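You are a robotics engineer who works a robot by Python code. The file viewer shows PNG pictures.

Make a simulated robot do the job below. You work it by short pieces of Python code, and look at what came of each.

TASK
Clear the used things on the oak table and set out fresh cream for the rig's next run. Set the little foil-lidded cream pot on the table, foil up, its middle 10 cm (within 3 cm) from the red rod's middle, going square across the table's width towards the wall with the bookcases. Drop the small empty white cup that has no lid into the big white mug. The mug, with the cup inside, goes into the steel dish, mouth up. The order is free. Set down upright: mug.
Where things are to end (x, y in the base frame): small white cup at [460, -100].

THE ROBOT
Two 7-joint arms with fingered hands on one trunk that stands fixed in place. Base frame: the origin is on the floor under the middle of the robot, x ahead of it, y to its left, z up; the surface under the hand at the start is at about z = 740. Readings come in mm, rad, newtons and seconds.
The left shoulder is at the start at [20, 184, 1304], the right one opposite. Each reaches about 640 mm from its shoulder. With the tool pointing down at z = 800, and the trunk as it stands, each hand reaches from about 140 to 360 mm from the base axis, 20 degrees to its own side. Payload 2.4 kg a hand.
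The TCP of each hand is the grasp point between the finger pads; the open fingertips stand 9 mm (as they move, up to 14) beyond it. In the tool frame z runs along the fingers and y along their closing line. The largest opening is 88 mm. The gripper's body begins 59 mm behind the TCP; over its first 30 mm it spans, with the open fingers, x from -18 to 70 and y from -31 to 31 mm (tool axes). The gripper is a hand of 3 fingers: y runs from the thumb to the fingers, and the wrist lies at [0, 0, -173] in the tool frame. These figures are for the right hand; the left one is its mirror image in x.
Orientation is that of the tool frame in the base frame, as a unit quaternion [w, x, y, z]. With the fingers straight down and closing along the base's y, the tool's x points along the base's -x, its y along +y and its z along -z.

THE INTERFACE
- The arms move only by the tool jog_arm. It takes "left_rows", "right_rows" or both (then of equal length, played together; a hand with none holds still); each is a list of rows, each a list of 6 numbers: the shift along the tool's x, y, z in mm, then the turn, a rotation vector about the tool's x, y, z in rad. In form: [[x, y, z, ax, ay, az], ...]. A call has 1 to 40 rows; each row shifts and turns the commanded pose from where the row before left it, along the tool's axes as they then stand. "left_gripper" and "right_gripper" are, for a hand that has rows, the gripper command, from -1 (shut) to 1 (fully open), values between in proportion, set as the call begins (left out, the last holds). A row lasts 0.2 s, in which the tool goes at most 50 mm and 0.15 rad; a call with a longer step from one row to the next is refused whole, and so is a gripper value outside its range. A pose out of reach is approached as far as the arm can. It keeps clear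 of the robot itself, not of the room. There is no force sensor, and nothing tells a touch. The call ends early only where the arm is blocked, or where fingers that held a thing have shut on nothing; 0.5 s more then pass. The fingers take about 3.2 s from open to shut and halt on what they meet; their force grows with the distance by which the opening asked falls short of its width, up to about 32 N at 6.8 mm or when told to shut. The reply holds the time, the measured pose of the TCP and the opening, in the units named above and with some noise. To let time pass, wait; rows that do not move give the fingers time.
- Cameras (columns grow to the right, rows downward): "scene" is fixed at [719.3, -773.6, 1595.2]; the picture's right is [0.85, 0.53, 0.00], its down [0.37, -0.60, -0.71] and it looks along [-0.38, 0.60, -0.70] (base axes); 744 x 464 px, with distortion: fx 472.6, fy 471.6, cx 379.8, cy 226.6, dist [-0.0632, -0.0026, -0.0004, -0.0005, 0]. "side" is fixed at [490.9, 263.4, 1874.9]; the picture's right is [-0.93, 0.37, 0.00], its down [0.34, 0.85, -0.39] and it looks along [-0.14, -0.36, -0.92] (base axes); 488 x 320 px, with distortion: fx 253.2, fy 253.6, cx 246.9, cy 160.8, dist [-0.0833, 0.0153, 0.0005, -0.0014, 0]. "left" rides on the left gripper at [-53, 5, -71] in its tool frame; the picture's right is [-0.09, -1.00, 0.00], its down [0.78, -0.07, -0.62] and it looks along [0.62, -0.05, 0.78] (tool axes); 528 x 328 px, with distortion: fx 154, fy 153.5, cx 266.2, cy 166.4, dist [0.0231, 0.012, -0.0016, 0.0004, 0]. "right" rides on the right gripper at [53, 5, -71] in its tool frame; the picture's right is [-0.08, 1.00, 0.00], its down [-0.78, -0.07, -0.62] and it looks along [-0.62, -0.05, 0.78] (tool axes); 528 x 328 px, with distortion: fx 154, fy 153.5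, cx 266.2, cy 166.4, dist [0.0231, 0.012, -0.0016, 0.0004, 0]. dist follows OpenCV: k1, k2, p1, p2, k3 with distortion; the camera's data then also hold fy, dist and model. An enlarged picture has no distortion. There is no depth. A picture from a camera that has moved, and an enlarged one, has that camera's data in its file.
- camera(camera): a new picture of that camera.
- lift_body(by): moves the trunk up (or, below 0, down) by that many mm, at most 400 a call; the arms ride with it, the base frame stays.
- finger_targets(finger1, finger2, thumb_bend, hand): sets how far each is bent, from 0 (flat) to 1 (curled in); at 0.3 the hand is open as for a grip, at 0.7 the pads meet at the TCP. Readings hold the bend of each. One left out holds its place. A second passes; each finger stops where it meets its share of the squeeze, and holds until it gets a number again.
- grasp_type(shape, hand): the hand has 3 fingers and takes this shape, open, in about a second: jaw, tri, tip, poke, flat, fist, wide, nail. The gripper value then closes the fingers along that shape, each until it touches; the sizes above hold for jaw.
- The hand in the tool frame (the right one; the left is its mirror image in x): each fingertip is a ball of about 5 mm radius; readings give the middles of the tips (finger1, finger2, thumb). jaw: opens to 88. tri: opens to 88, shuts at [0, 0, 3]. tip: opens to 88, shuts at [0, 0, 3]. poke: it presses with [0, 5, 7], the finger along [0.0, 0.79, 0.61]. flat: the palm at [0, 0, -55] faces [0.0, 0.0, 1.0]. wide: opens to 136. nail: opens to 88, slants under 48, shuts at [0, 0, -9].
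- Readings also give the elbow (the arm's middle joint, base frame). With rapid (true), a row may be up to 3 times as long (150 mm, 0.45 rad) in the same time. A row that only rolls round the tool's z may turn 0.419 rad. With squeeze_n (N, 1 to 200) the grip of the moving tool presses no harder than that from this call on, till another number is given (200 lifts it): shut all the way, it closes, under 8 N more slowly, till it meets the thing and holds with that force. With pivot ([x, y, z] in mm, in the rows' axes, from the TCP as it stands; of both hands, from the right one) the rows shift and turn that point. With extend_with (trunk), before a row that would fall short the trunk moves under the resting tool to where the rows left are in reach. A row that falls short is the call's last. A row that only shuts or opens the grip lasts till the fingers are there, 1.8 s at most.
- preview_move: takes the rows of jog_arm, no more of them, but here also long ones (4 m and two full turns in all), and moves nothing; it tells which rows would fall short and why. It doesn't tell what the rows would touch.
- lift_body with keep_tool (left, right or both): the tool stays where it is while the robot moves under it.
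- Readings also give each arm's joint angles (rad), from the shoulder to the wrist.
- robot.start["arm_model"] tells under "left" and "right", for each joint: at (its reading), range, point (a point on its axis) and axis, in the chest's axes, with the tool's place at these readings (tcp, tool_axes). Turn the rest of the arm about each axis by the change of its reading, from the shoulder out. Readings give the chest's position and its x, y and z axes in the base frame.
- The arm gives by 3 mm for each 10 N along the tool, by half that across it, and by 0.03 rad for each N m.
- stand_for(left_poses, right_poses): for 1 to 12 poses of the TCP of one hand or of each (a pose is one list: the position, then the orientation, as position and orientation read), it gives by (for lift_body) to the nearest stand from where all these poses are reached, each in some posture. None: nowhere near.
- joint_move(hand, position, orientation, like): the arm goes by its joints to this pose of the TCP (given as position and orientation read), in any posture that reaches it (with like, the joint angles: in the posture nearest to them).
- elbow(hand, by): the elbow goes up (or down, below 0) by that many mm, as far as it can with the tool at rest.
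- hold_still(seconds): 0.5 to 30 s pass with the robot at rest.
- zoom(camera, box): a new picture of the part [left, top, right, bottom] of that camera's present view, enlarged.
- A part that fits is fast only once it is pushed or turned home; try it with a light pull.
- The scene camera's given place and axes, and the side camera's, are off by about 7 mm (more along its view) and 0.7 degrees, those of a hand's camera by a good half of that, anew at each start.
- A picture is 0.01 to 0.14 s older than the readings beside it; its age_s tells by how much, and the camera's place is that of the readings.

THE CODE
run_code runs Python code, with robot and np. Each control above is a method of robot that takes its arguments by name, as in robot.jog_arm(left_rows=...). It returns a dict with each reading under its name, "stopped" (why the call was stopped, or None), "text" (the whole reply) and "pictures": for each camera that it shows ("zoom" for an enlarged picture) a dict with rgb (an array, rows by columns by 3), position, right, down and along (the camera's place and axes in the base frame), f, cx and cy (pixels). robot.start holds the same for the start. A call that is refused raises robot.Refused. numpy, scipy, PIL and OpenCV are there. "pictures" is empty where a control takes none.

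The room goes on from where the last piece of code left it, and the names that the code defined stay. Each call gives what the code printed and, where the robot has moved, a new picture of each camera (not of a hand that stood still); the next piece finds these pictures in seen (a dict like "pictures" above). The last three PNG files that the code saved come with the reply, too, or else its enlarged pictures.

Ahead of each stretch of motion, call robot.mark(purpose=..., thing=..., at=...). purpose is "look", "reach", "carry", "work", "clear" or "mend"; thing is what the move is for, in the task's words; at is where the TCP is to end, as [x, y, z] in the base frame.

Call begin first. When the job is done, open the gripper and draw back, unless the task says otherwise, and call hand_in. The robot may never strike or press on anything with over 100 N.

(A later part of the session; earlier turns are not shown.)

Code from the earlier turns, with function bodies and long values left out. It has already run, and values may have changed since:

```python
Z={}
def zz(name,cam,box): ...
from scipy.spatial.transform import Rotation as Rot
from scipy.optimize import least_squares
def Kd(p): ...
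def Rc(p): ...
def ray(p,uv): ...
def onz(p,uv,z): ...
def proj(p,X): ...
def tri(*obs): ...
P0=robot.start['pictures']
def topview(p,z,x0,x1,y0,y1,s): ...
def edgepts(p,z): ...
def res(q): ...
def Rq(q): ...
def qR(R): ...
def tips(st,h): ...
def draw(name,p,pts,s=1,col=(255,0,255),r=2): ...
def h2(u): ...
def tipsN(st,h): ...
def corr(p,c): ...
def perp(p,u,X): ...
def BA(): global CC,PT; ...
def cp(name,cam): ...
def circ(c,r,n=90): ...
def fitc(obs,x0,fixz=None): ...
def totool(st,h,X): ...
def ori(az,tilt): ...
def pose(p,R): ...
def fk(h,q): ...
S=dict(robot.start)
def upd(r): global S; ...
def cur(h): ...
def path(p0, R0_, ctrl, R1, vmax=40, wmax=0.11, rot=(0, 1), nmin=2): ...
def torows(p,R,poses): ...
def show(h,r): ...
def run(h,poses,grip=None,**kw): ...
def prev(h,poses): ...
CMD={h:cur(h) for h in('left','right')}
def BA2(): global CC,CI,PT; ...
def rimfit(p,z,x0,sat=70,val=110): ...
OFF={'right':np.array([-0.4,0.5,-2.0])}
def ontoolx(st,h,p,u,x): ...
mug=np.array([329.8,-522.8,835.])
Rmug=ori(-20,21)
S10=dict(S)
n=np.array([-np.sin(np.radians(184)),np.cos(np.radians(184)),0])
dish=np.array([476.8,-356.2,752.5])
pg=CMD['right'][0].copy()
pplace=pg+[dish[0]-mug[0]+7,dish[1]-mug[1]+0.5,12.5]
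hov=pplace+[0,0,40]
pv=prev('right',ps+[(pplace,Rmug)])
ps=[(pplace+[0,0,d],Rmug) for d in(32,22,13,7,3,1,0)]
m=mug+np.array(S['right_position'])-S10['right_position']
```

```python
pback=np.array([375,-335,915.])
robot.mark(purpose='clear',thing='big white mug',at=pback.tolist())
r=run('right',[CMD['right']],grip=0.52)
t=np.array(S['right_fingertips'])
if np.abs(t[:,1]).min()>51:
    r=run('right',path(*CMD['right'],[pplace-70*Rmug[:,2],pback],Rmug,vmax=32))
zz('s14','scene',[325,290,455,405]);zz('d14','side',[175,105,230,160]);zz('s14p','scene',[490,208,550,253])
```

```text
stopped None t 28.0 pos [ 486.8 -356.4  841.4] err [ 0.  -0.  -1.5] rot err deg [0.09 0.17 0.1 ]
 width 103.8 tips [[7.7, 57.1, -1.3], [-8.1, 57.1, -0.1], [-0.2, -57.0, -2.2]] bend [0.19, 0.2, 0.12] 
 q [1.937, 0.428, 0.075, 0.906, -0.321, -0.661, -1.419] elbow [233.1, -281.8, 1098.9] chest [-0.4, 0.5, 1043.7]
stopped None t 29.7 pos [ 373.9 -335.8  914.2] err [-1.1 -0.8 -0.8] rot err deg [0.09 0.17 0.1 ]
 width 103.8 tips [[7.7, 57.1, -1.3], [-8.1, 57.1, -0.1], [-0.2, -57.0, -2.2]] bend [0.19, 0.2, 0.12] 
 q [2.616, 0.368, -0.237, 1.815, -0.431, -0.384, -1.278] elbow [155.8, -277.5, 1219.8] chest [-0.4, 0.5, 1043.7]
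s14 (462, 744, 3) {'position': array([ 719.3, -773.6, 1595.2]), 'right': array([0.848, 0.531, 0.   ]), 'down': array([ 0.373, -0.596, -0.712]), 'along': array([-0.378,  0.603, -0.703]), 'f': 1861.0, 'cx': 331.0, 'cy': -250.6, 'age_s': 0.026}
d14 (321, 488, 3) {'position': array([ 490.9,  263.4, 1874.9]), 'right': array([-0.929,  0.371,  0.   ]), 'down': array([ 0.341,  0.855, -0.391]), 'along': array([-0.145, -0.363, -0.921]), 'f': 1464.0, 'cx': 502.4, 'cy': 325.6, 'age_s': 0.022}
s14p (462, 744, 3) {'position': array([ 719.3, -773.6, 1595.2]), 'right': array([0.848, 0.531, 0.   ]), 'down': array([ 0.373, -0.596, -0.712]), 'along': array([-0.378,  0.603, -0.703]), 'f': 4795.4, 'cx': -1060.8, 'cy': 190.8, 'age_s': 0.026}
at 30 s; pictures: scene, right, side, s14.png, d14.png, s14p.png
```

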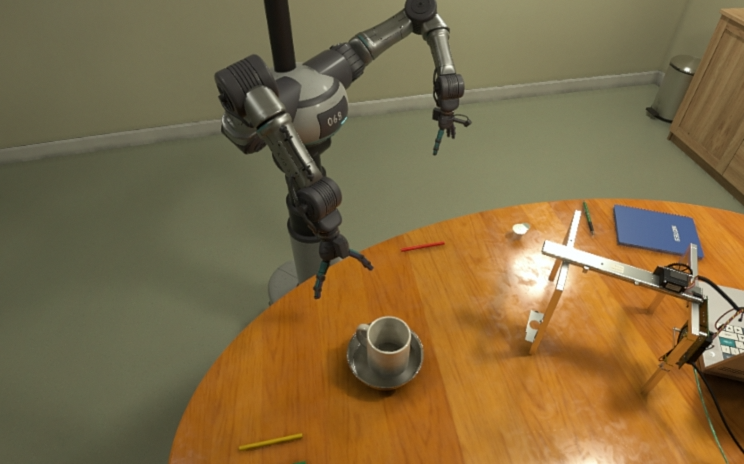

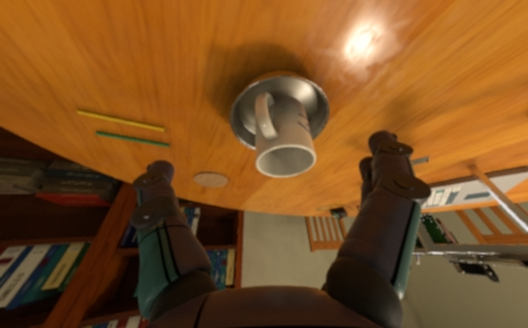

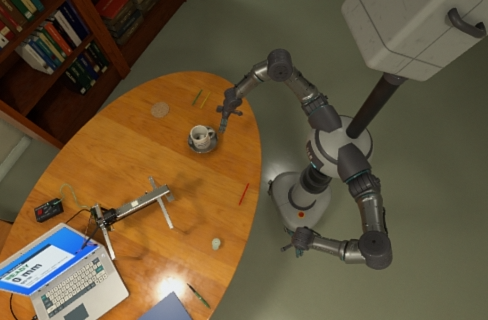

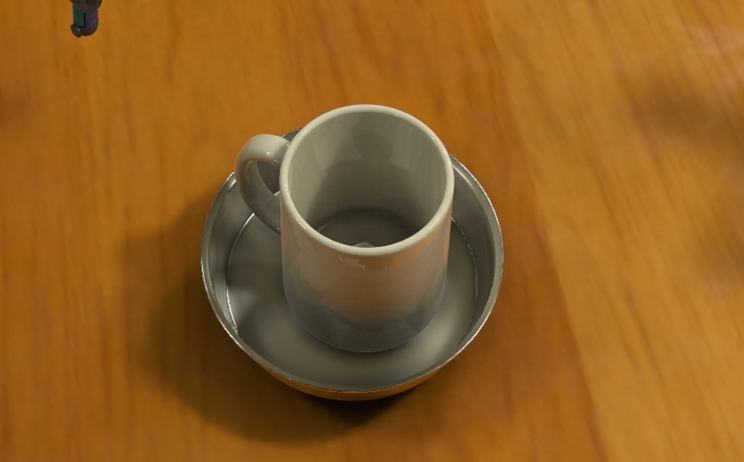

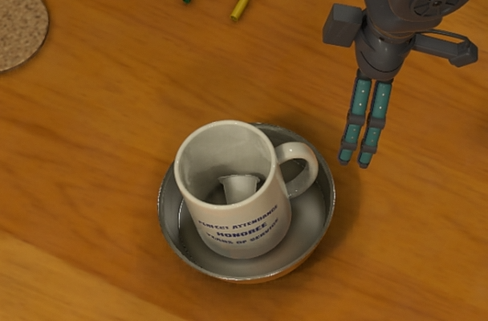

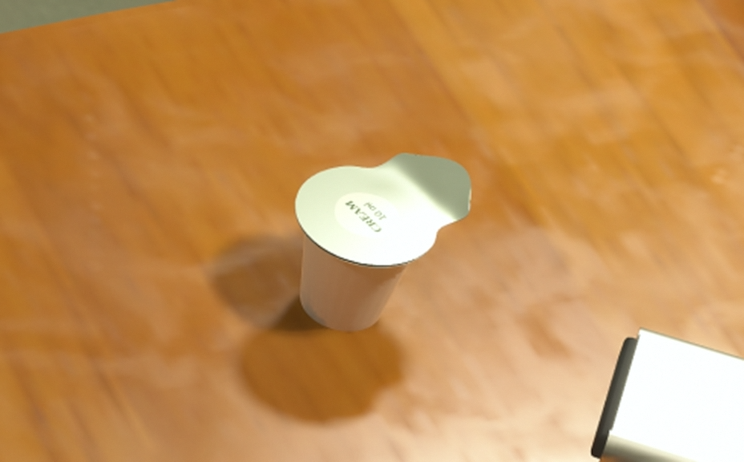

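```python
pot=fitc([(cp('s_pot','scene'),[(295,205),(345,166),(310,178),(320,247),(375,265),(420,254),(436,235)]),(cp('d_pot2','side'),[(212,146),(249,109),(285,146)])],[579,125,771,17],770.3)[0];print(pot)
zz('s_rig','scene',[510,200,720,400]);zz('d_rig','side',[85,165,185,250])
sc=corr(P0['scene'],CC['scene']);sd=corr(P0['side'],CC['side'])
print('beam end',tri((sc,(545,248)),(sd,(168,188))),'cross end',tri((sc,(577,212)),(sd,(172,227))),'leg foot',onz(sc,(551,279),740),onz(sc,(533,353),740))
ta=np.radians(60);e1=np.array([np.cos(ta),np.sin(ta)]);e2=np.array([-e1[1],e1[0]])
g=np.mgrid[-18:32:.7,-18:18:.7].reshape(2,-1).T
lid=g[(np.hypot(*g.T)<17.4)]
tab=g[(g[:,0]>10)&(np.abs(g[:,1])<np.minimum(12.5,(33-g[:,0])*1.2))&(g[:,0]<31)&(np.hypot(*g.T)>=17.4)]
def to3(a): return np.c_[a[:,:1]*e1+a[:,1:]*e2,np.full(len(a),769.8)]
lid3,tab3=to3(lid),to3(tab)
def segd(P,a,b):
    t=np.clip((P-a)@(b-a)/((b-a)@(b-a)),0,1);return np.linalg.norm(P-a-t[:,None]*(b-a),axis=1).min()
def clr(az,t,zc,back=0):
    R=ori(az,t);T=np.array([-back*np.cos(np.radians(az)),-back*np.sin(np.radians(az)),zc])-3*R[:,2];out=[];low=1e9
    for Pn in(lid3,tab3):
        d=1e9
        for x,sg,ys in[(8,1,(15,23,30)),(-8,1,(15,23,30)),(0,-1,(16.5,24,33))]:
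            J=[T+R@np.array([x,sg*y,z]) for y,z in zip(ys,(3,-9.5,-30))]
            d=min(d,segd(Pn,J[0],J[1])-5,segd(Pn,J[1],J[2])-6);low=min(low,J[0][2]-5.5-740)
        out.append(round(d,1))
    w=pot[:3]*[1,1,0]+T-173*R[:,2]
    return out,round(low,1),'box',round((T+R@[48,0,-68])[2]-740,1),'wrist',np.linalg.norm(w[:2]-[19.5,184.5]).round(),w[2].round()
for az,t,zc in[(-6,48,757),(5,50,757),(10,52,757),(15,55,757),(15,55,758),(18,57,757.5),(20,60,757.5),(22,62,757.5)]: print(az,t,zc,clr(az,t,zc,1))
```

```text
[578.9 127.  770.3  17.4]
s_rig (462, 744, 3) {'position': array([ 719.3, -773.6, 1595.2]), 'right': array([0.848, 0.531, 0.   ]), 'down': array([ 0.373, -0.596, -0.712]), 'along': array([-0.378,  0.603, -0.703]), 'f': 1037.9, 'cx': -164.5, 'cy': 60.5, 'age_s': 0.026}
d_rig (321, 488, 3) {'position': array([ 490.9,  263.4, 1874.9]), 'right': array([-0.929,  0.371,  0.   ]), 'down': array([ 0.341,  0.855, -0.391]), 'along': array([-0.145, -0.363, -0.921]), 'f': 918.1, 'cx': 662.2, 'cy': -15.3, 'age_s': 0.022}
beam end (array([ 669.3, -105.3,  962.9]), [1.5, 1.5]) cross end (array([695.4,  38.6, 954.4]), [0.1, 0.1]) leg foot [696.492  37.739 740.   ] [ 725.789 -176.306  740.   ]
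-6 48 757 ([np.float64(-1.8), np.float64(-4.8)], np.float64(5.6), 'box', np.float64(28.8), 'wrist', np.float64(431.0), np.float64(875.0))
5 50 757 ([np.float64(-1.8), np.float64(-3.1)], np.float64(5.4), 'box', np.float64(25.9), 'wrist', np.float64(430.0), np.float64(870.0))
10 52 757 ([np.float64(-1.7), np.float64(-2.3)], np.float64(5.2), 'box', np.float64(22.9), 'wrist', np.float64(430.0), np.float64(865.0))
15 55 757 ([np.float64(-1.8), np.float64(-1.5)], np.float64(4.9), 'box', np.float64(18.4), 'wrist', np.float64(430.0), np.float64(858.0))
15 55 758 ([np.float64(-2.5), np.float64(-2.4)], np.float64(5.9), 'box', np.float64(19.4), 'wrist', np.float64(430.0), np.float64(859.0))
18 57 757.5 ([np.float64(-2.2), np.float64(-1.4)], np.float64(5.3), 'box', np.float64(15.9), 'wrist', np.float64(431.0), np.float64(853.0))
20 60 757.5 ([np.float64(-2.1), np.float64(-0.8)], np.float64(5.1), 'box', np.float64(11.4), 'wrist', np.float64(430.0), np.float64(846.0))
22 62 757.5 ([np.float64(-2.0), np.float64(-0.4)], np.float64(4.9), 'box', np.float64(8.5), 'wrist', np.float64(430.0), np.float64(840.0))
at 30 s; pictures: s_rig.png, d_rig.png
```

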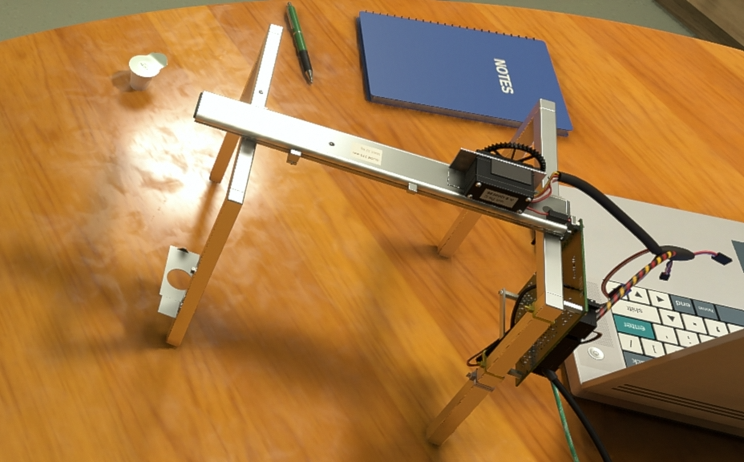

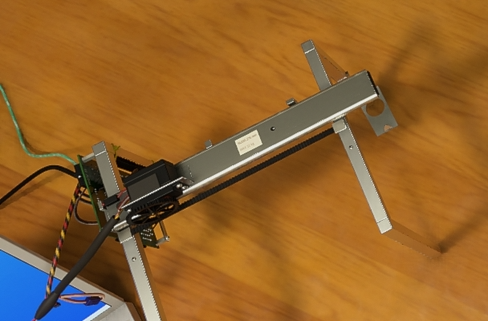

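```python
Rpot=ori(16,55)
potc=np.array([pot[0],pot[1],755.3])
fw=np.array([np.cos(np.radians(16)),np.sin(np.radians(16)),0])
gpot=potc-1*fw-3*Rpot[:,2]
robot.mark(purpose='reach',thing='foil-lidded cream pot',at=gpot.tolist())
r=upd(robot.lift_body(by=-140,keep_tool='both'));print(r['text'])
CMD={h:cur(h) for h in('left','right')}
pre=gpot-45*Rpot[:,2]
ps=path(*CMD['left'],[pre-90*Rpot[:,2],pre],Rpot,vmax=40,wmax=0.125)
print(np.array([p for p,R in ps]).round())
Rgoal=ori(-12,55);goal=np.array([460.5,-103,755.3]);ggoal=goal-Rgoal@(Rpot.T@(potc-gpot))
pv=prev('left',ps+[(gpot,Rpot),(gpot+[0,0,35],Rpot),(ggoal+[0,0,35],Rgoal),(ggoal,Rgoal)])
```

```text
time_s: 32.3
left_position: [293.7, 254.9, 848.5]
left_orientation: [-0.001, -0.001, 1.0, 0.0]
left_gripper_width: 87.8
left_shape: jaw
left_bend: [0.3, 0.3, 0.3]
left_fingertips: [[-7.7, 48.6, 2.7], [8.6, 49.8, 2.3], [0.0, -50.7, 3.4]]
left_joint angles: [2.77, 0.885, 0.51, 1.927, 2.182, 1.396, -0.967]
left_elbow: [99.7, 361.5, 1046.3]
right_position: [372.8, -336.9, 914.4]
right_orientation: [0.178, 0.17, 0.969, -0.031]
right_gripper_width: 103.8
right_shape: wide
right_bend: [0.19, 0.2, 0.12]
right_fingertips: [[7.7, 57.1, -1.3], [-8.1, 57.1, -0.1], [-0.2, -57.0, -2.2]]
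right_joint angles: [2.883, 0.337, -0.176, 1.543, -0.358, -0.929, -1.372]
right_elbow: [102.0, -266.1, 1114.0]
trunk travel left (down, up): [-117.0, 713.0]
chest position: [0.1, -0.6, 903.8]
chest axes: [[1.0, 0.0, -0.0002], [0.0, 1.0, 0.0], [0.0002, 0.0, 1.0]]
[[305. 245. 848.]
 [322. 230. 846.]
 [343. 212. 844.]
 [368. 192. 840.]
 [396. 171. 836.]
 [425. 151. 830.]
 [454. 134. 822.]
 [483. 122. 813.]
 [508. 115. 802.]
 [528. 114. 791.]
 [540. 116. 783.]]
every row is in reach
left fingertips at the last pose, as now bent (base frame): [[473.0, -57.0, 763.0], [464.0, -55.0, 750.0], [448.0, -153.0, 756.0]]
at 32 s; pictures: scene, side
```

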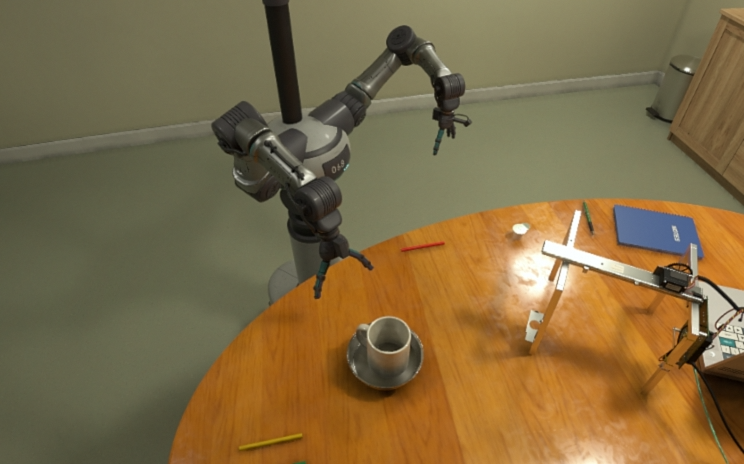

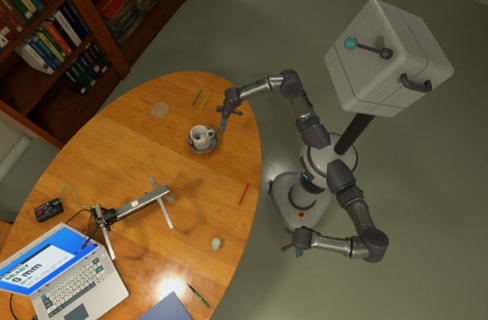

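```python
r=run('left',ps,grip=0.41)
def potpts(c): return np.vstack([circ((c[0],c[1],770.3),17.4,24),circ((c[0],c[1],740.3),10.1,12)])
zz('l15','left',[186,100,346,210]);draw('l15',cp('l15','left'),np.vstack([potpts(pot),tips(S,'left')]),2)
zz('s15','scene',[450,165,560,250]);draw('s15',cp('s15','scene'),np.vstack([potpts(pot),tips(S,'left')]),1)
```

```text
stopped None t 35.0 pos [541.7 113.1 784.5] err [ 1.6 -2.8  1.7] rot err deg [ 0.23 -0.17 -0.22]
 width 59.3 tips [[-8.2, 36.3, 3.8], [8.3, 36.0, 3.9], [0.6, -36.4, 2.5]] bend [0.42, 0.42, 0.44] 
 q [2.096, -0.042, 0.429, 1.29, 1.279, 0.663, 0.353] elbow [238.1, 164.7, 1003.2] chest [0.1, -0.7, 903.9]
l15 (328, 528, 3) {'position': array([511. , 110. , 870.7]), 'right': array([ 0.317, -0.946,  0.066]), 'down': array([-0.902, -0.323, -0.287]), 'along': array([ 0.293,  0.032, -0.956]), 'f': 460.0, 'cx': 264.7, 'cy': 197.7, 'age_s': 0.026}
s15 (462, 744, 3) {'position': array([ 719.3, -773.6, 1595.2]), 'right': array([0.848, 0.531, 0.   ]), 'down': array([ 0.373, -0.596, -0.712]), 'along': array([-0.378,  0.603, -0.703]), 'f': 2534.9, 'cx': -305.4, 'cy': 334.4, 'age_s': 0.045}
at 35 s; pictures: scene, left, side, l15.png, s15.png
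```

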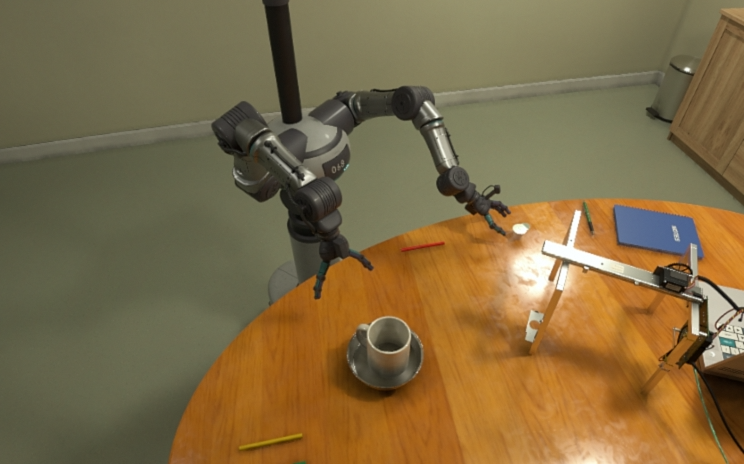

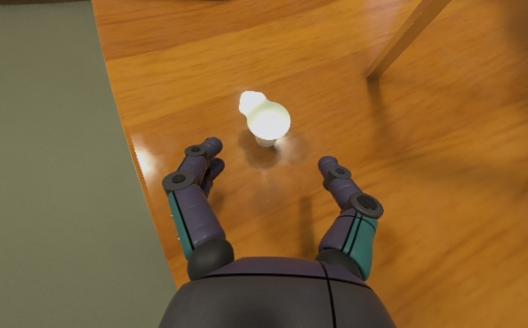

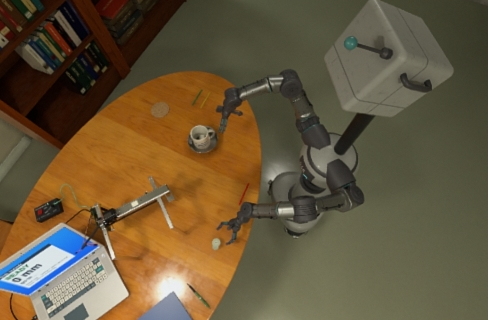

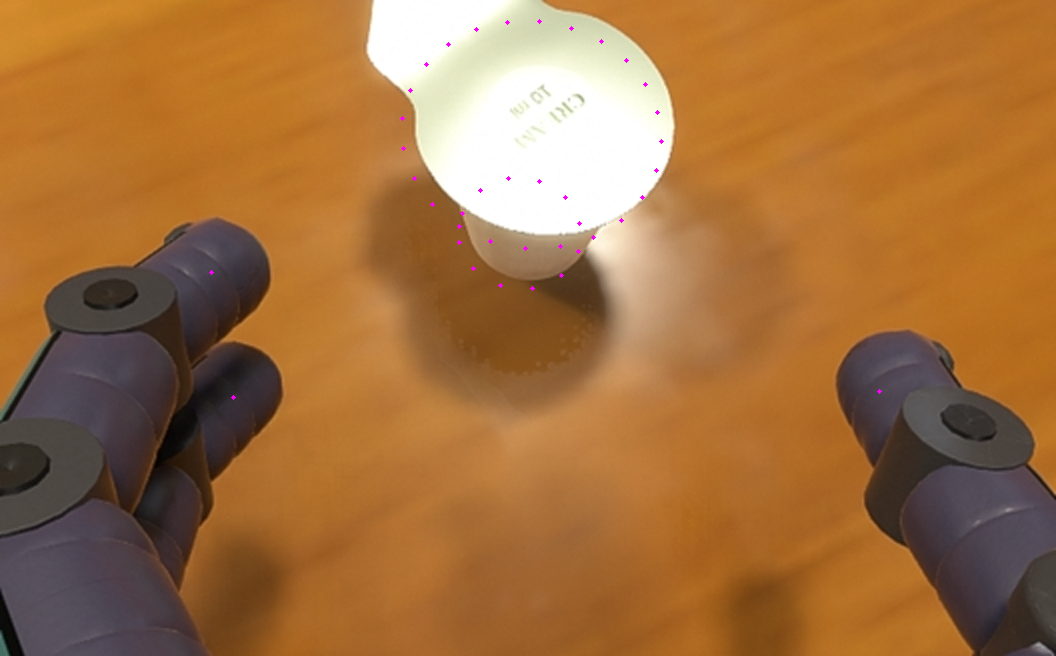

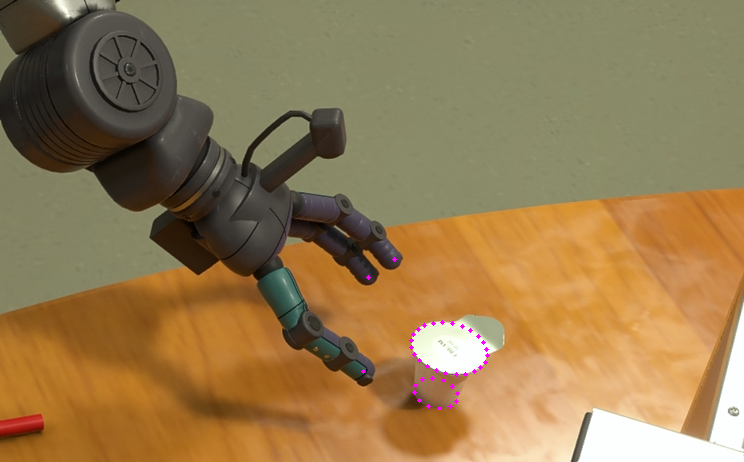

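```python
OFF['left']=np.array([1.0,-1.9,1.2])
potc=np.array([579.7,126.3,755.3]);gpot=potc-1*fw-3*Rpot[:,2]
g=gpot-OFF['left']
r=run('left',[(g-d*Rpot[:,2],Rpot) for d in(34,20,9,3,0)])
zz('l16','left',[176,100,356,220]);draw('l16',cp('l16','left'),np.vstack([potpts(potc),tips(S,'left')]),2)
zz('s16','scene',[470,195,550,255]);draw('s16',cp('s16','scene'),np.vstack([tips(S,'left')]),1)
print(tips(S,'left'))
```

```text
stopped None t 36.4 pos [574.5 125.8 756.9] err [-0.9 -1.4  1.1] rot err deg [ 0.23 -0.17 -0.22]
 width 59.3 tips [[-8.2, 36.3, 3.8], [8.3, 36.0, 3.9], [0.6, -36.4, 2.5]] bend [0.42, 0.42, 0.44] 
 q [1.887, -0.044, 0.429, 0.967, 1.363, 0.602, 0.15] elbow [253.6, 164.4, 958.5] chest [0.1, -0.7, 903.9]
l16 (328, 528, 3) {'position': array([545.5, 122.4, 841.8]), 'right': array([ 0.316, -0.946,  0.066]), 'down': array([-0.903, -0.322, -0.286]), 'along': array([ 0.292,  0.03 , -0.956]), 'f': 421.8, 'cx': 264.5, 'cy': 181.2, 'age_s': 0.031}
s16 (462, 744, 3) {'position': array([ 719.3, -773.6, 1595.2]), 'right': array([0.848, 0.531, 0.   ]), 'down': array([ 0.373, -0.596, -0.712]), 'along': array([-0.378,  0.603, -0.703]), 'f': 3598.3, 'cx': -626.0, 'cy': 242.7, 'age_s': 0.017}
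[[572.133 162.839 761.579]
 [563.226 160.052 747.968]
 [586.047  91.244 754.87 ]]
at 36 s; pictures: scene, left, side, l16.png, s16.png
```

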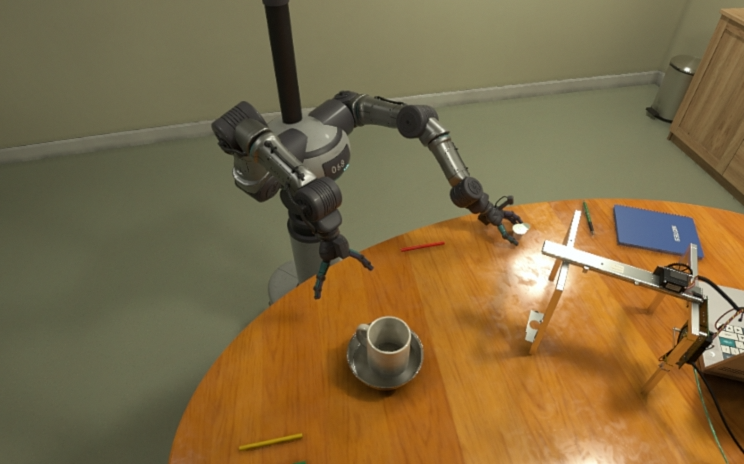

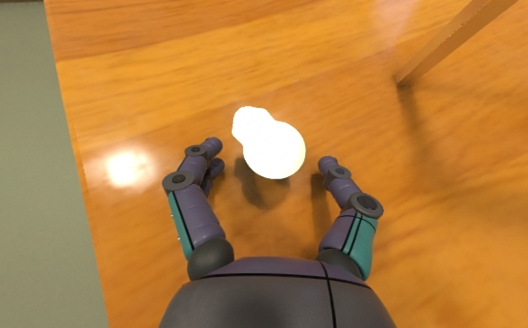

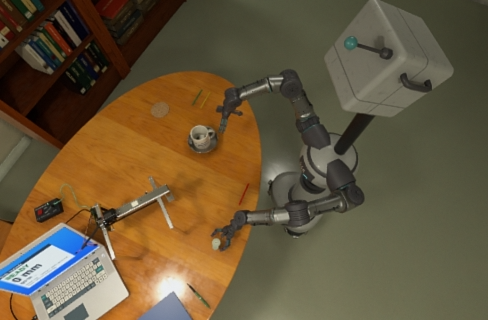

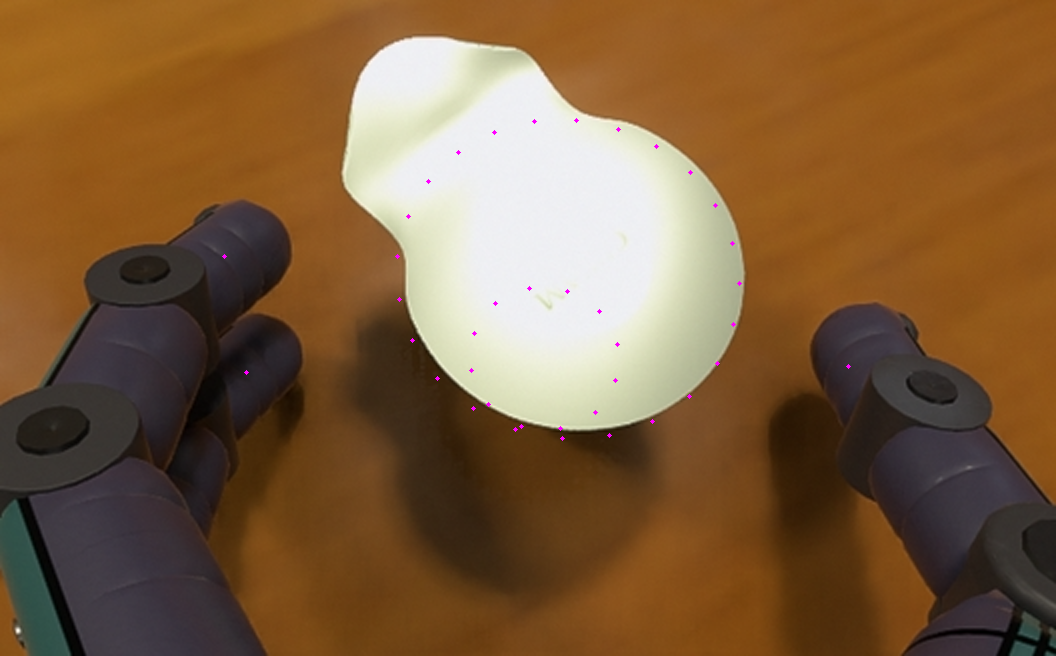

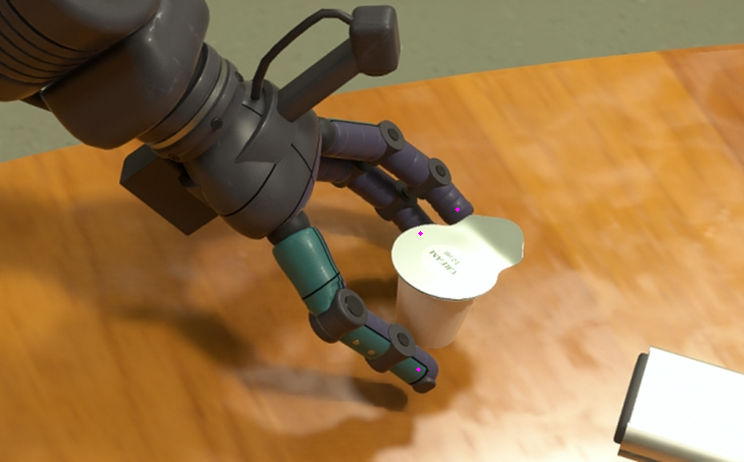

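```python
g=CMD['left'][0]+2.2*fw
r=run('left',[(g,Rpot),(g,Rpot)],grip=-1,squeeze_n=5)
zz('l17','left',[176,100,356,220]);draw('l17',cp('l17','left'),np.vstack([potpts(potc),tips(S,'left')]),2)
zz('s17','scene',[470,195,550,255]);draw('s17',cp('s17','scene'),np.vstack([potpts(pot),tips(S,'left')]),1,r=1)
print(tips(S,'left'))
```

```text
stopped None t 37.2 pos [576.  127.1 757.2] err [-1.5 -0.8  1.4] rot err deg [ 0.23 -0.17 -0.22]
 width 51.7 tips [[-8.0, 29.8, 3.1], [7.2, 29.4, 4.5], [-0.6, -30.5, 3.3]] bend [0.48, 0.48, 0.47] 
 q [1.874, -0.044, 0.433, 0.944, 1.374, 0.6, 0.126] elbow [254.5, 162.2, 952.5] chest [0.2, -0.7, 903.9]
l17 (328, 528, 3) {'position': array([548. , 124.9, 840.7]), 'right': array([ 0.316, -0.946,  0.068]), 'down': array([-0.902, -0.322, -0.287]), 'along': array([ 0.294,  0.03 , -0.956]), 'f': 421.8, 'cx': 264.5, 'cy': 181.2, 'age_s': 0.024}
s17 (462, 744, 3) {'position': array([ 719.3, -773.6, 1595.2]), 'right': array([0.848, 0.531, 0.   ]), 'down': array([ 0.373, -0.596, -0.712]), 'along': array([-0.378,  0.603, -0.703]), 'f': 3598.3, 'cx': -626.0, 'cy': 242.7, 'age_s': 0.046}
[[574.739 157.696 762.094]
 [567.6   155.304 748.809]
 [587.233  98.585 755.717]]
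at 38 s; pictures: scene, left, side, l17.png, s17.png
```

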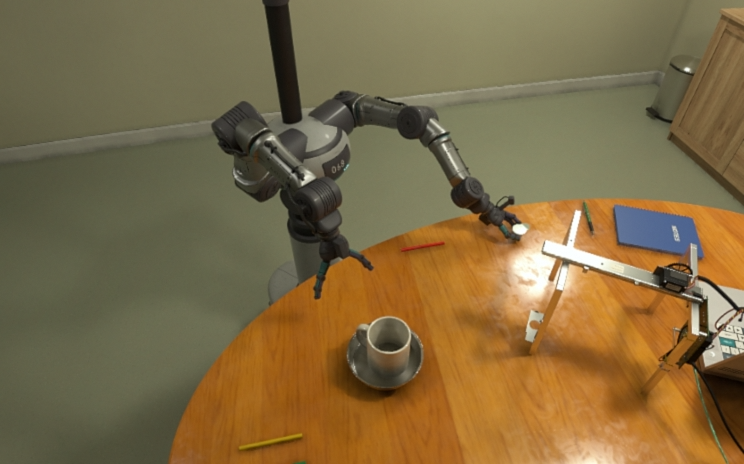

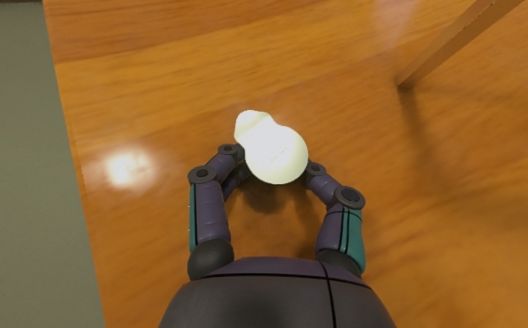

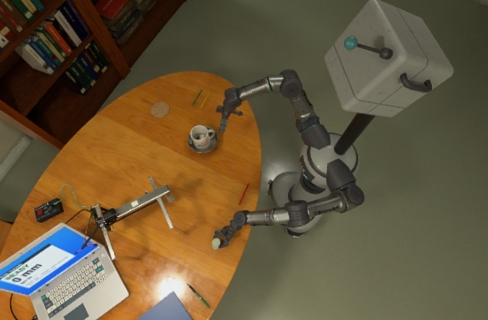

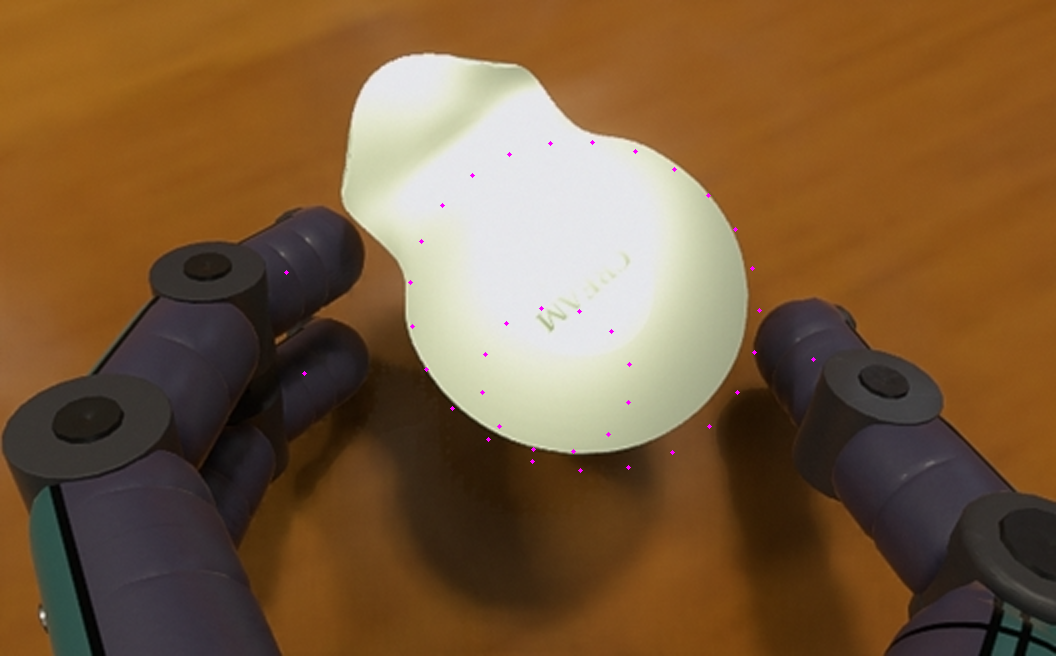

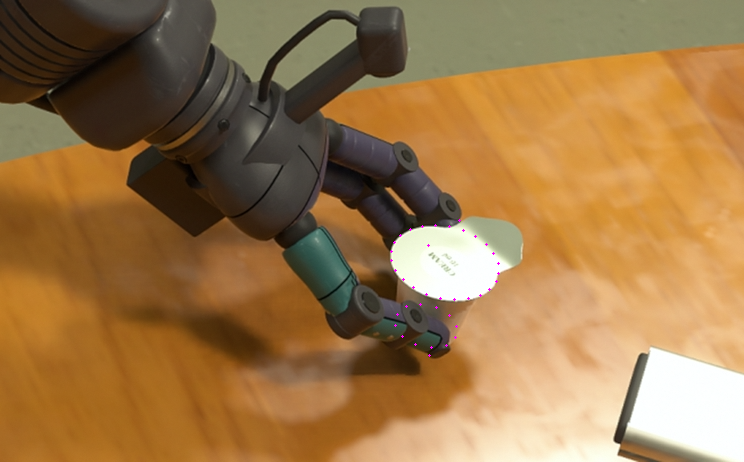

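```python
r=upd(robot.hold_still(seconds=0.5));show('left',r)
zz('l18','left',[176,100,356,220]);draw('l18',cp('l18','left'),np.vstack([potpts(potc),tips(S,'left')]),2)
zz('s18','scene',[480,200,545,250]);draw('s18',cp('s18','scene'),np.vstack([potpts(pot),tips(S,'left')]),1,r=1)
print(tips(S,'left'))
```

```text
stopped None t 38.8 pos [576.  127.1 757.2] err [-1.5 -0.8  1.4] rot err deg [ 0.23 -0.17 -0.22]
 width 20.3 tips [[-8.2, 13.5, 2.8], [8.1, 13.6, 3.4], [0.0, -18.5, 1.8]] bend [0.63, 0.64, 0.59] 
 q [1.874, -0.044, 0.433, 0.944, 1.374, 0.6, 0.127] elbow [254.5, 162.2, 952.5] chest [0.2, -0.7, 903.9]
l18 (328, 528, 3) {'position': array([548. , 125. , 840.7]), 'right': array([ 0.316, -0.946,  0.068]), 'down': array([-0.902, -0.322, -0.287]), 'along': array([ 0.294,  0.03 , -0.955]), 'f': 421.8, 'cx': 264.5, 'cy': 181.2, 'age_s': 0.039}
s18 (462, 744, 3) {'position': array([ 719.3, -773.6, 1595.2]), 'right': array([0.848, 0.531, 0.   ]), 'down': array([ 0.373, -0.596, -0.712]), 'along': array([-0.378,  0.603, -0.703]), 'f': 4319.3, 'cx': -848.9, 'cy': 245.5, 'age_s': 0.025}
[[579.046 141.974 762.38 ]
 [570.535 139.715 748.649]
 [582.454 109.703 756.117]]
at 39 s; pictures: scene, side, l18.png, s18.png
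```

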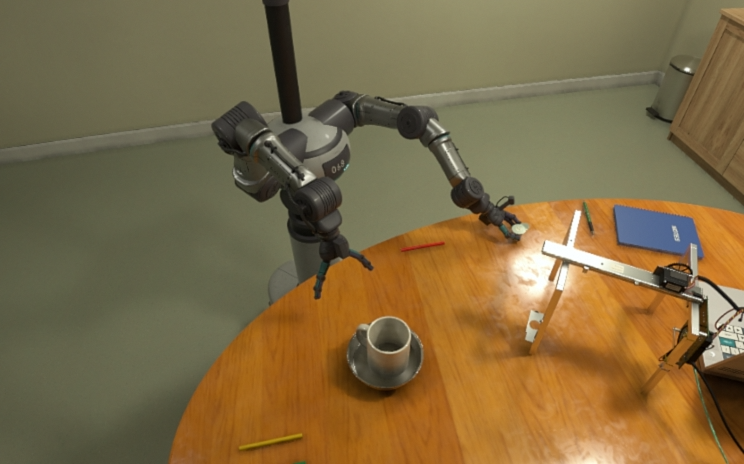

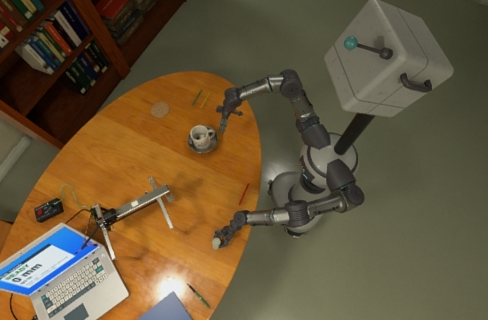

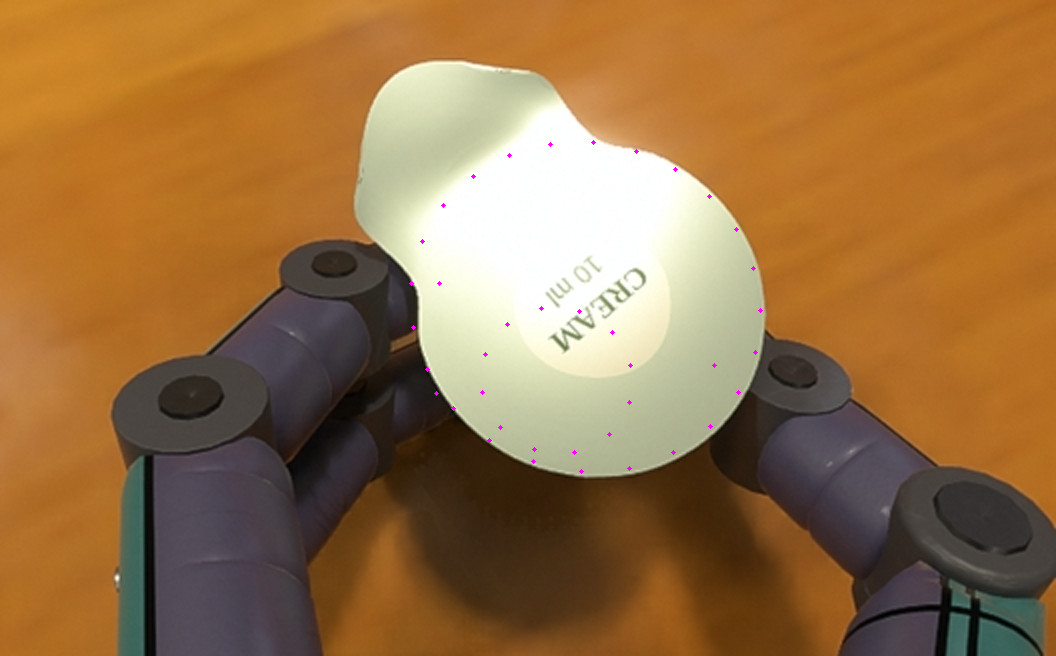

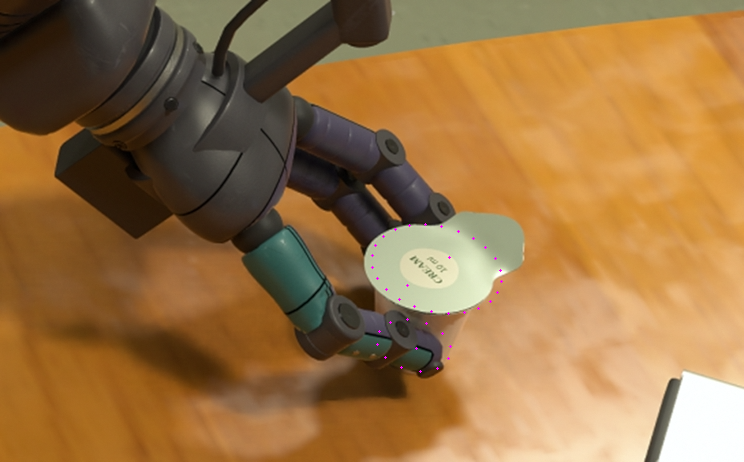

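```python
S18=dict(S)
rodm=(PT['roda']+PT['rodb'])/2
goal=np.r_[rodm[:2]+100*np.array([1,-1])/2**.5,755.3];print(rodm,goal)
pot_t=totool(S,'left',[579,126,755.3])
ggoal=goal-Rgoal@pot_t
cg=ggoal.copy();cg[2]=CMD['left'][0][2];cg[1]+=1.3
p0=CMD['left'][0]
hov=cg+[0,0,20]
ps=path(*CMD['left'],[p0+[-8,-4,60],hov+[14,28,40],hov],Rgoal,vmax=36,rot=(0.1,0.95))
print(np.array([p for p,R in ps]).round())
pv=prev('left',ps+[(cg,Rgoal)])
if 'every row is in reach' in pv:
    robot.mark(purpose='carry',thing='foil-lidded cream pot',at=ggoal.tolist())
    r=run('left',ps)
    zz('l19','left',[176,100,356,220]);draw('l19',Z['l19'],[],2)
    zz('s19','scene',[415,230,485,285])
    u=proj(corr(robot.camera(camera='right')['pictures']['right'],CC['right']),goal+[0,0,15])[0];print(u)
    zz('r19','right',[int(u[0]-40),int(u[1]-28),int(u[0]+40),int(u[1]+28)])
```

```text
[389.94  -32.937 744.722] [ 460.65  -103.648  755.3  ]
[[ 574.  124.  769.]
 [ 566.  110.  782.]
 [ 554.   89.  792.]
 [ 541.   63.  799.]
 [ 526.   35.  803.]
 [ 511.    5.  804.]
 [ 497.  -24.  802.]
 [ 483.  -50.  799.]
 [ 472.  -73.  793.]
 [ 463.  -90.  785.]
 [ 459. -100.  776.]]
every row is in reach
left fingertips at the last pose, as now bent (base frame): [[467.0, -90.0, 762.0], [458.0, -88.0, 749.0], [455.0, -119.0, 756.0]]
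stopped None t 41.4 pos [ 458.5 -100.2  777. ] err [-0.  -0.2  1.2] rot err deg [-0.12 -0.08 -0.22]
 width 19.8 tips [[-8.2, 13.5, 2.8], [8.2, 13.3, 3.9], [0.2, -16.6, 1.8]] bend [0.63, 0.63, 0.59] 
 q [2.002, -0.255, 0.881, 1.335, 1.038, 0.82, 0.269] elbow [231.8, 106.6, 983.5] chest [0.7, 0.4, 902.8]
l19 (328, 528, 3) {'position': array([431.5, -90.4, 862.7]), 'right': array([-0.161, -0.985,  0.07 ]), 'down': array([-0.948,  0.134, -0.288]), 'along': array([ 0.274, -0.113, -0.955]), 'f': 421.8, 'cx': 264.5, 'cy': 181.2, 'age_s': 0.032}
s19 (462, 744, 3) {'position': array([ 719.3, -773.6, 1595.2]), 'right': array([0.848, 0.531, 0.   ]), 'down': array([ 0.373, -0.596, -0.712]), 'along': array([-0.378,  0.603, -0.703]), 'f': 3941.8, 'cx': -215.8, 'cy': -28.5, 'age_s': 0.018}
[579.284 -17.923]
Traceback (most recent call last):
  File "code34", line 19, in <module>
    zz('r19','right',[int(u[0]-40),int(u[1]-28),int(u[0]+40),int(u[1]+28)])
    ~~^^^^^^^^^^^^^^^^^^^^^^^^^^^^^^^^^^^^^^^^^^^^^^^^^^^^^^^^^^^^^^^^^^^^^
  File "code1", line 10, in zz
    r=robot.zoom(camera=cam,box=box)
Refused: 539 is not a number from 0 to 528
at 41 s; pictures: scene, left, side, l19.png, s19.png
```

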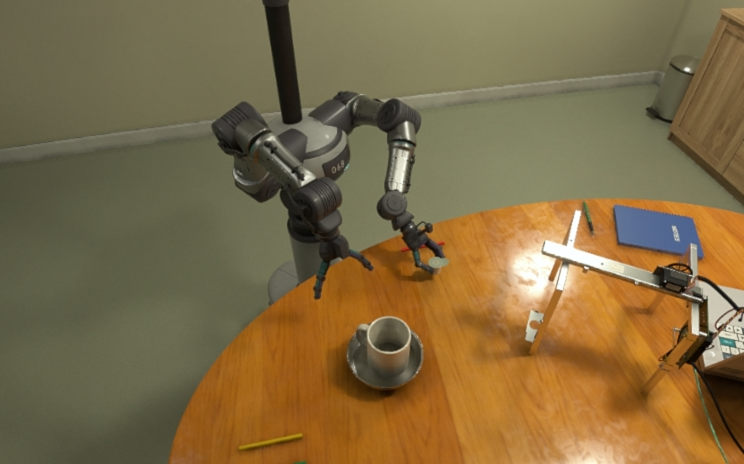

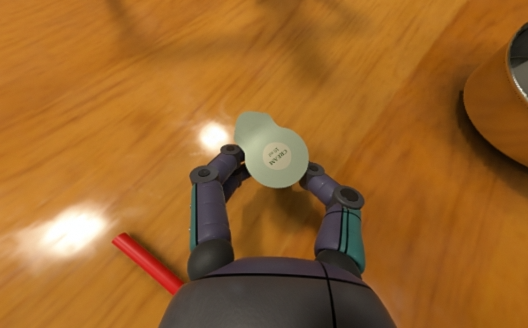

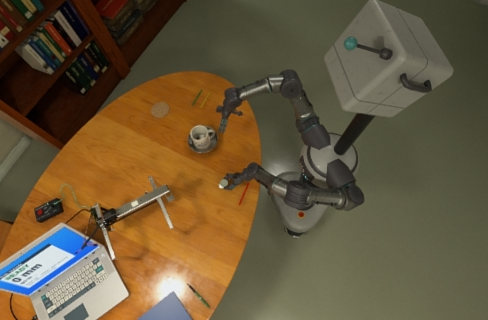

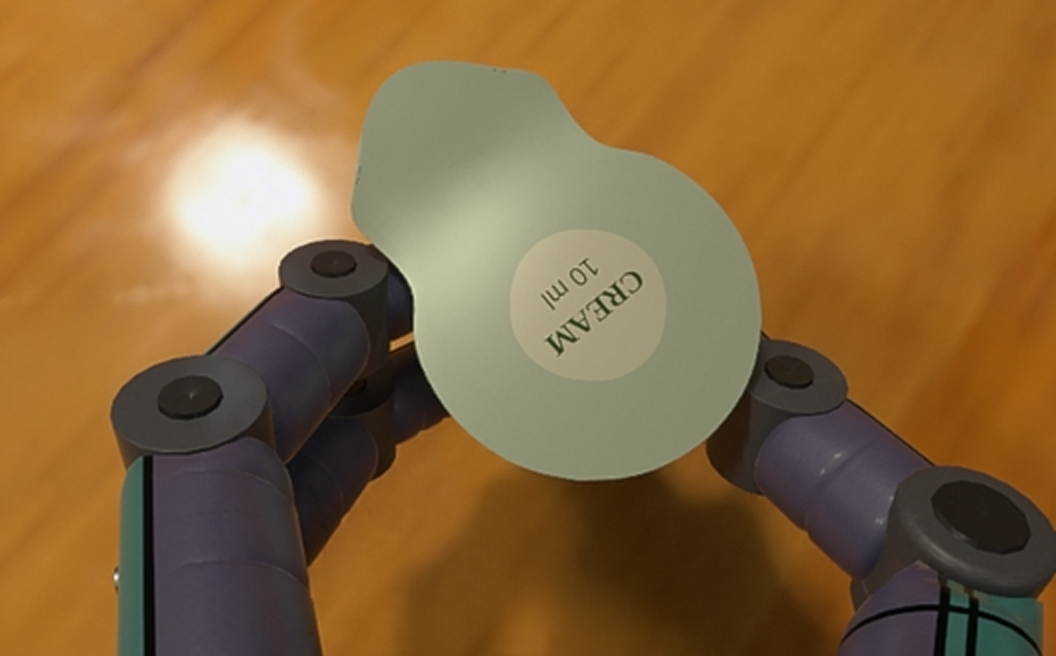

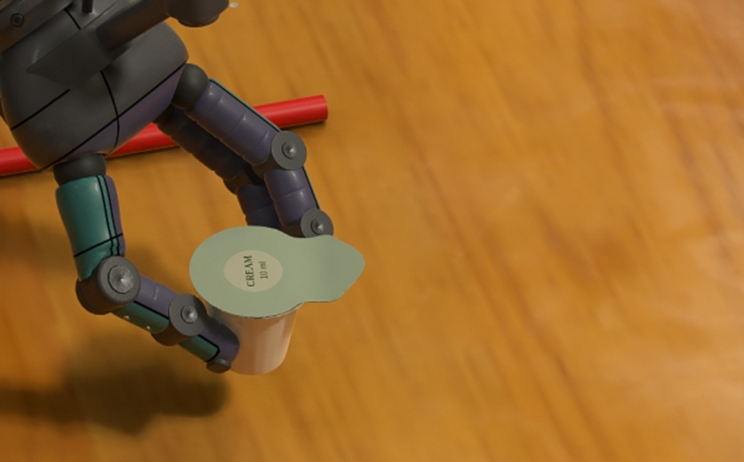

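```python
sq=cp('s19','scene');lq=cp('l19','left')
X,e=tri((sq,(253.5,271)),(lq,h2((588,304))));print(X,e)
def onpl(p,u,c,n):
    o,v=ray(p,u);return o+v*((c-o)@n)/(v@n)
def f(x):
    c=x[:3];n=np.array([x[3],x[4],1]);n/=np.linalg.norm(n);r=[]
    for u in[(189.5,270),(207,238),(252,226),(208,303),(255,317),(290,309)]: r.append(np.linalg.norm(onpl(sq,u,c,n)-c)-17.4)
    for u in[(415,330),(460,425),(585,480),(710,425),(761,310),(715,195),(640,153)]: r.append(np.linalg.norm(onpl(lq,h2(u),c+x[5:8],n)-c-x[5:8])-17.4)
    b=c-30*n
    for u in[(232,371),(250,375),(268,371),(282,360)]: r.append(np.linalg.norm(onpl(sq,u,b,n)-b)-10.1)
    return np.r_[r,x[5:8]*.2]
o=least_squares(f,np.r_[X,0,0,0,0,0]);print(o.x,o.fun.std())
nn=np.array([o.x[3],o.x[4],1]);nn/=np.linalg.norm(nn);ctop=o.x[:3];print('lean deg',np.degrees(np.arccos(nn[2])),'base',ctop-30*nn)
```

```text
[ 458.3 -103.9  794.4] [0.4, 0.4]
[ 457.554 -103.636  793.569   -0.071    0.036    2.12    -0.465   -1.293] 0.22085768915744183
lean deg 4.536716262840238 base [ 459.664 -104.721  763.663]
at 41 s; pictures: none, as the robot has not moved
```

```python
ax=np.cross(nn,[0,0,1]);dR=Rot.from_rotvec(ax/np.linalg.norm(ax)*np.arccos(nn[2])).as_matrix()
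pc=ctop-15*nn
p0,R_=CMD['left']
pend=pc+dR@(p0-pc)+[1.5,0.8,-22.3];Rend=dR@R_
print(pend)
ps=[]
for s,w in[(.3,.4),(.62,.8),(.85,1),(.96,1),(1,1)]:
    ps.append((p0+(pend-p0)*[w,w,s],Rot.from_rotvec(Rot.from_matrix(dR).as_rotvec()*w).as_matrix()@R_))
r=run('left',ps);print(tips(S,'left'))
zz('l20','left',[176,100,356,220]);draw('l20',cp('l20','left'),potpts(goal),2)
zz('s20','scene',[415,235,485,290]);draw('s20',cp('s20','scene'),potpts(goal),1,r=1)
```

```text
[459.826 -99.074 753.688]
stopped None t 42.6 pos [ 459.7 -102.   754. ] err [-0.1 -2.9  0.3] rot err deg [ 0.07 -0.23 -0.05]
 width 19.8 tips [[-8.2, 13.5, 2.8], [8.2, 13.3, 3.9], [0.2, -16.6, 1.8]] bend [0.63, 0.63, 0.59] 
 q [1.913, -0.257, 0.913, 1.251, 1.107, 0.836, 0.119] elbow [238.2, 104.0, 959.9] chest [0.6, 0.4, 902.5]
[[ 469.692  -90.444  758.894]
 [ 460.419  -88.351  745.484]
 [ 457.471 -118.465  752.331]]
l20 (328, 528, 3) {'position': array([438.4, -92.8, 841.5]), 'right': array([-0.157, -0.987,  0.043]), 'down': array([-0.966,  0.145, -0.213]), 'along': array([ 0.204, -0.075, -0.976]), 'f': 421.8, 'cx': 264.5, 'cy': 181.2, 'age_s': 0.036}
s20 (462, 744, 3) {'position': array([ 719.3, -773.6, 1595.2]), 'right': array([0.848, 0.531, 0.   ]), 'down': array([ 0.373, -0.596, -0.712]), 'along': array([-0.378,  0.603, -0.703]), 'f': 3935.5, 'cx': -214.9, 'cy': -70.2, 'age_s': 0.022}
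at 43 s; pictures: scene, left, side, l20.png, s20.png
```

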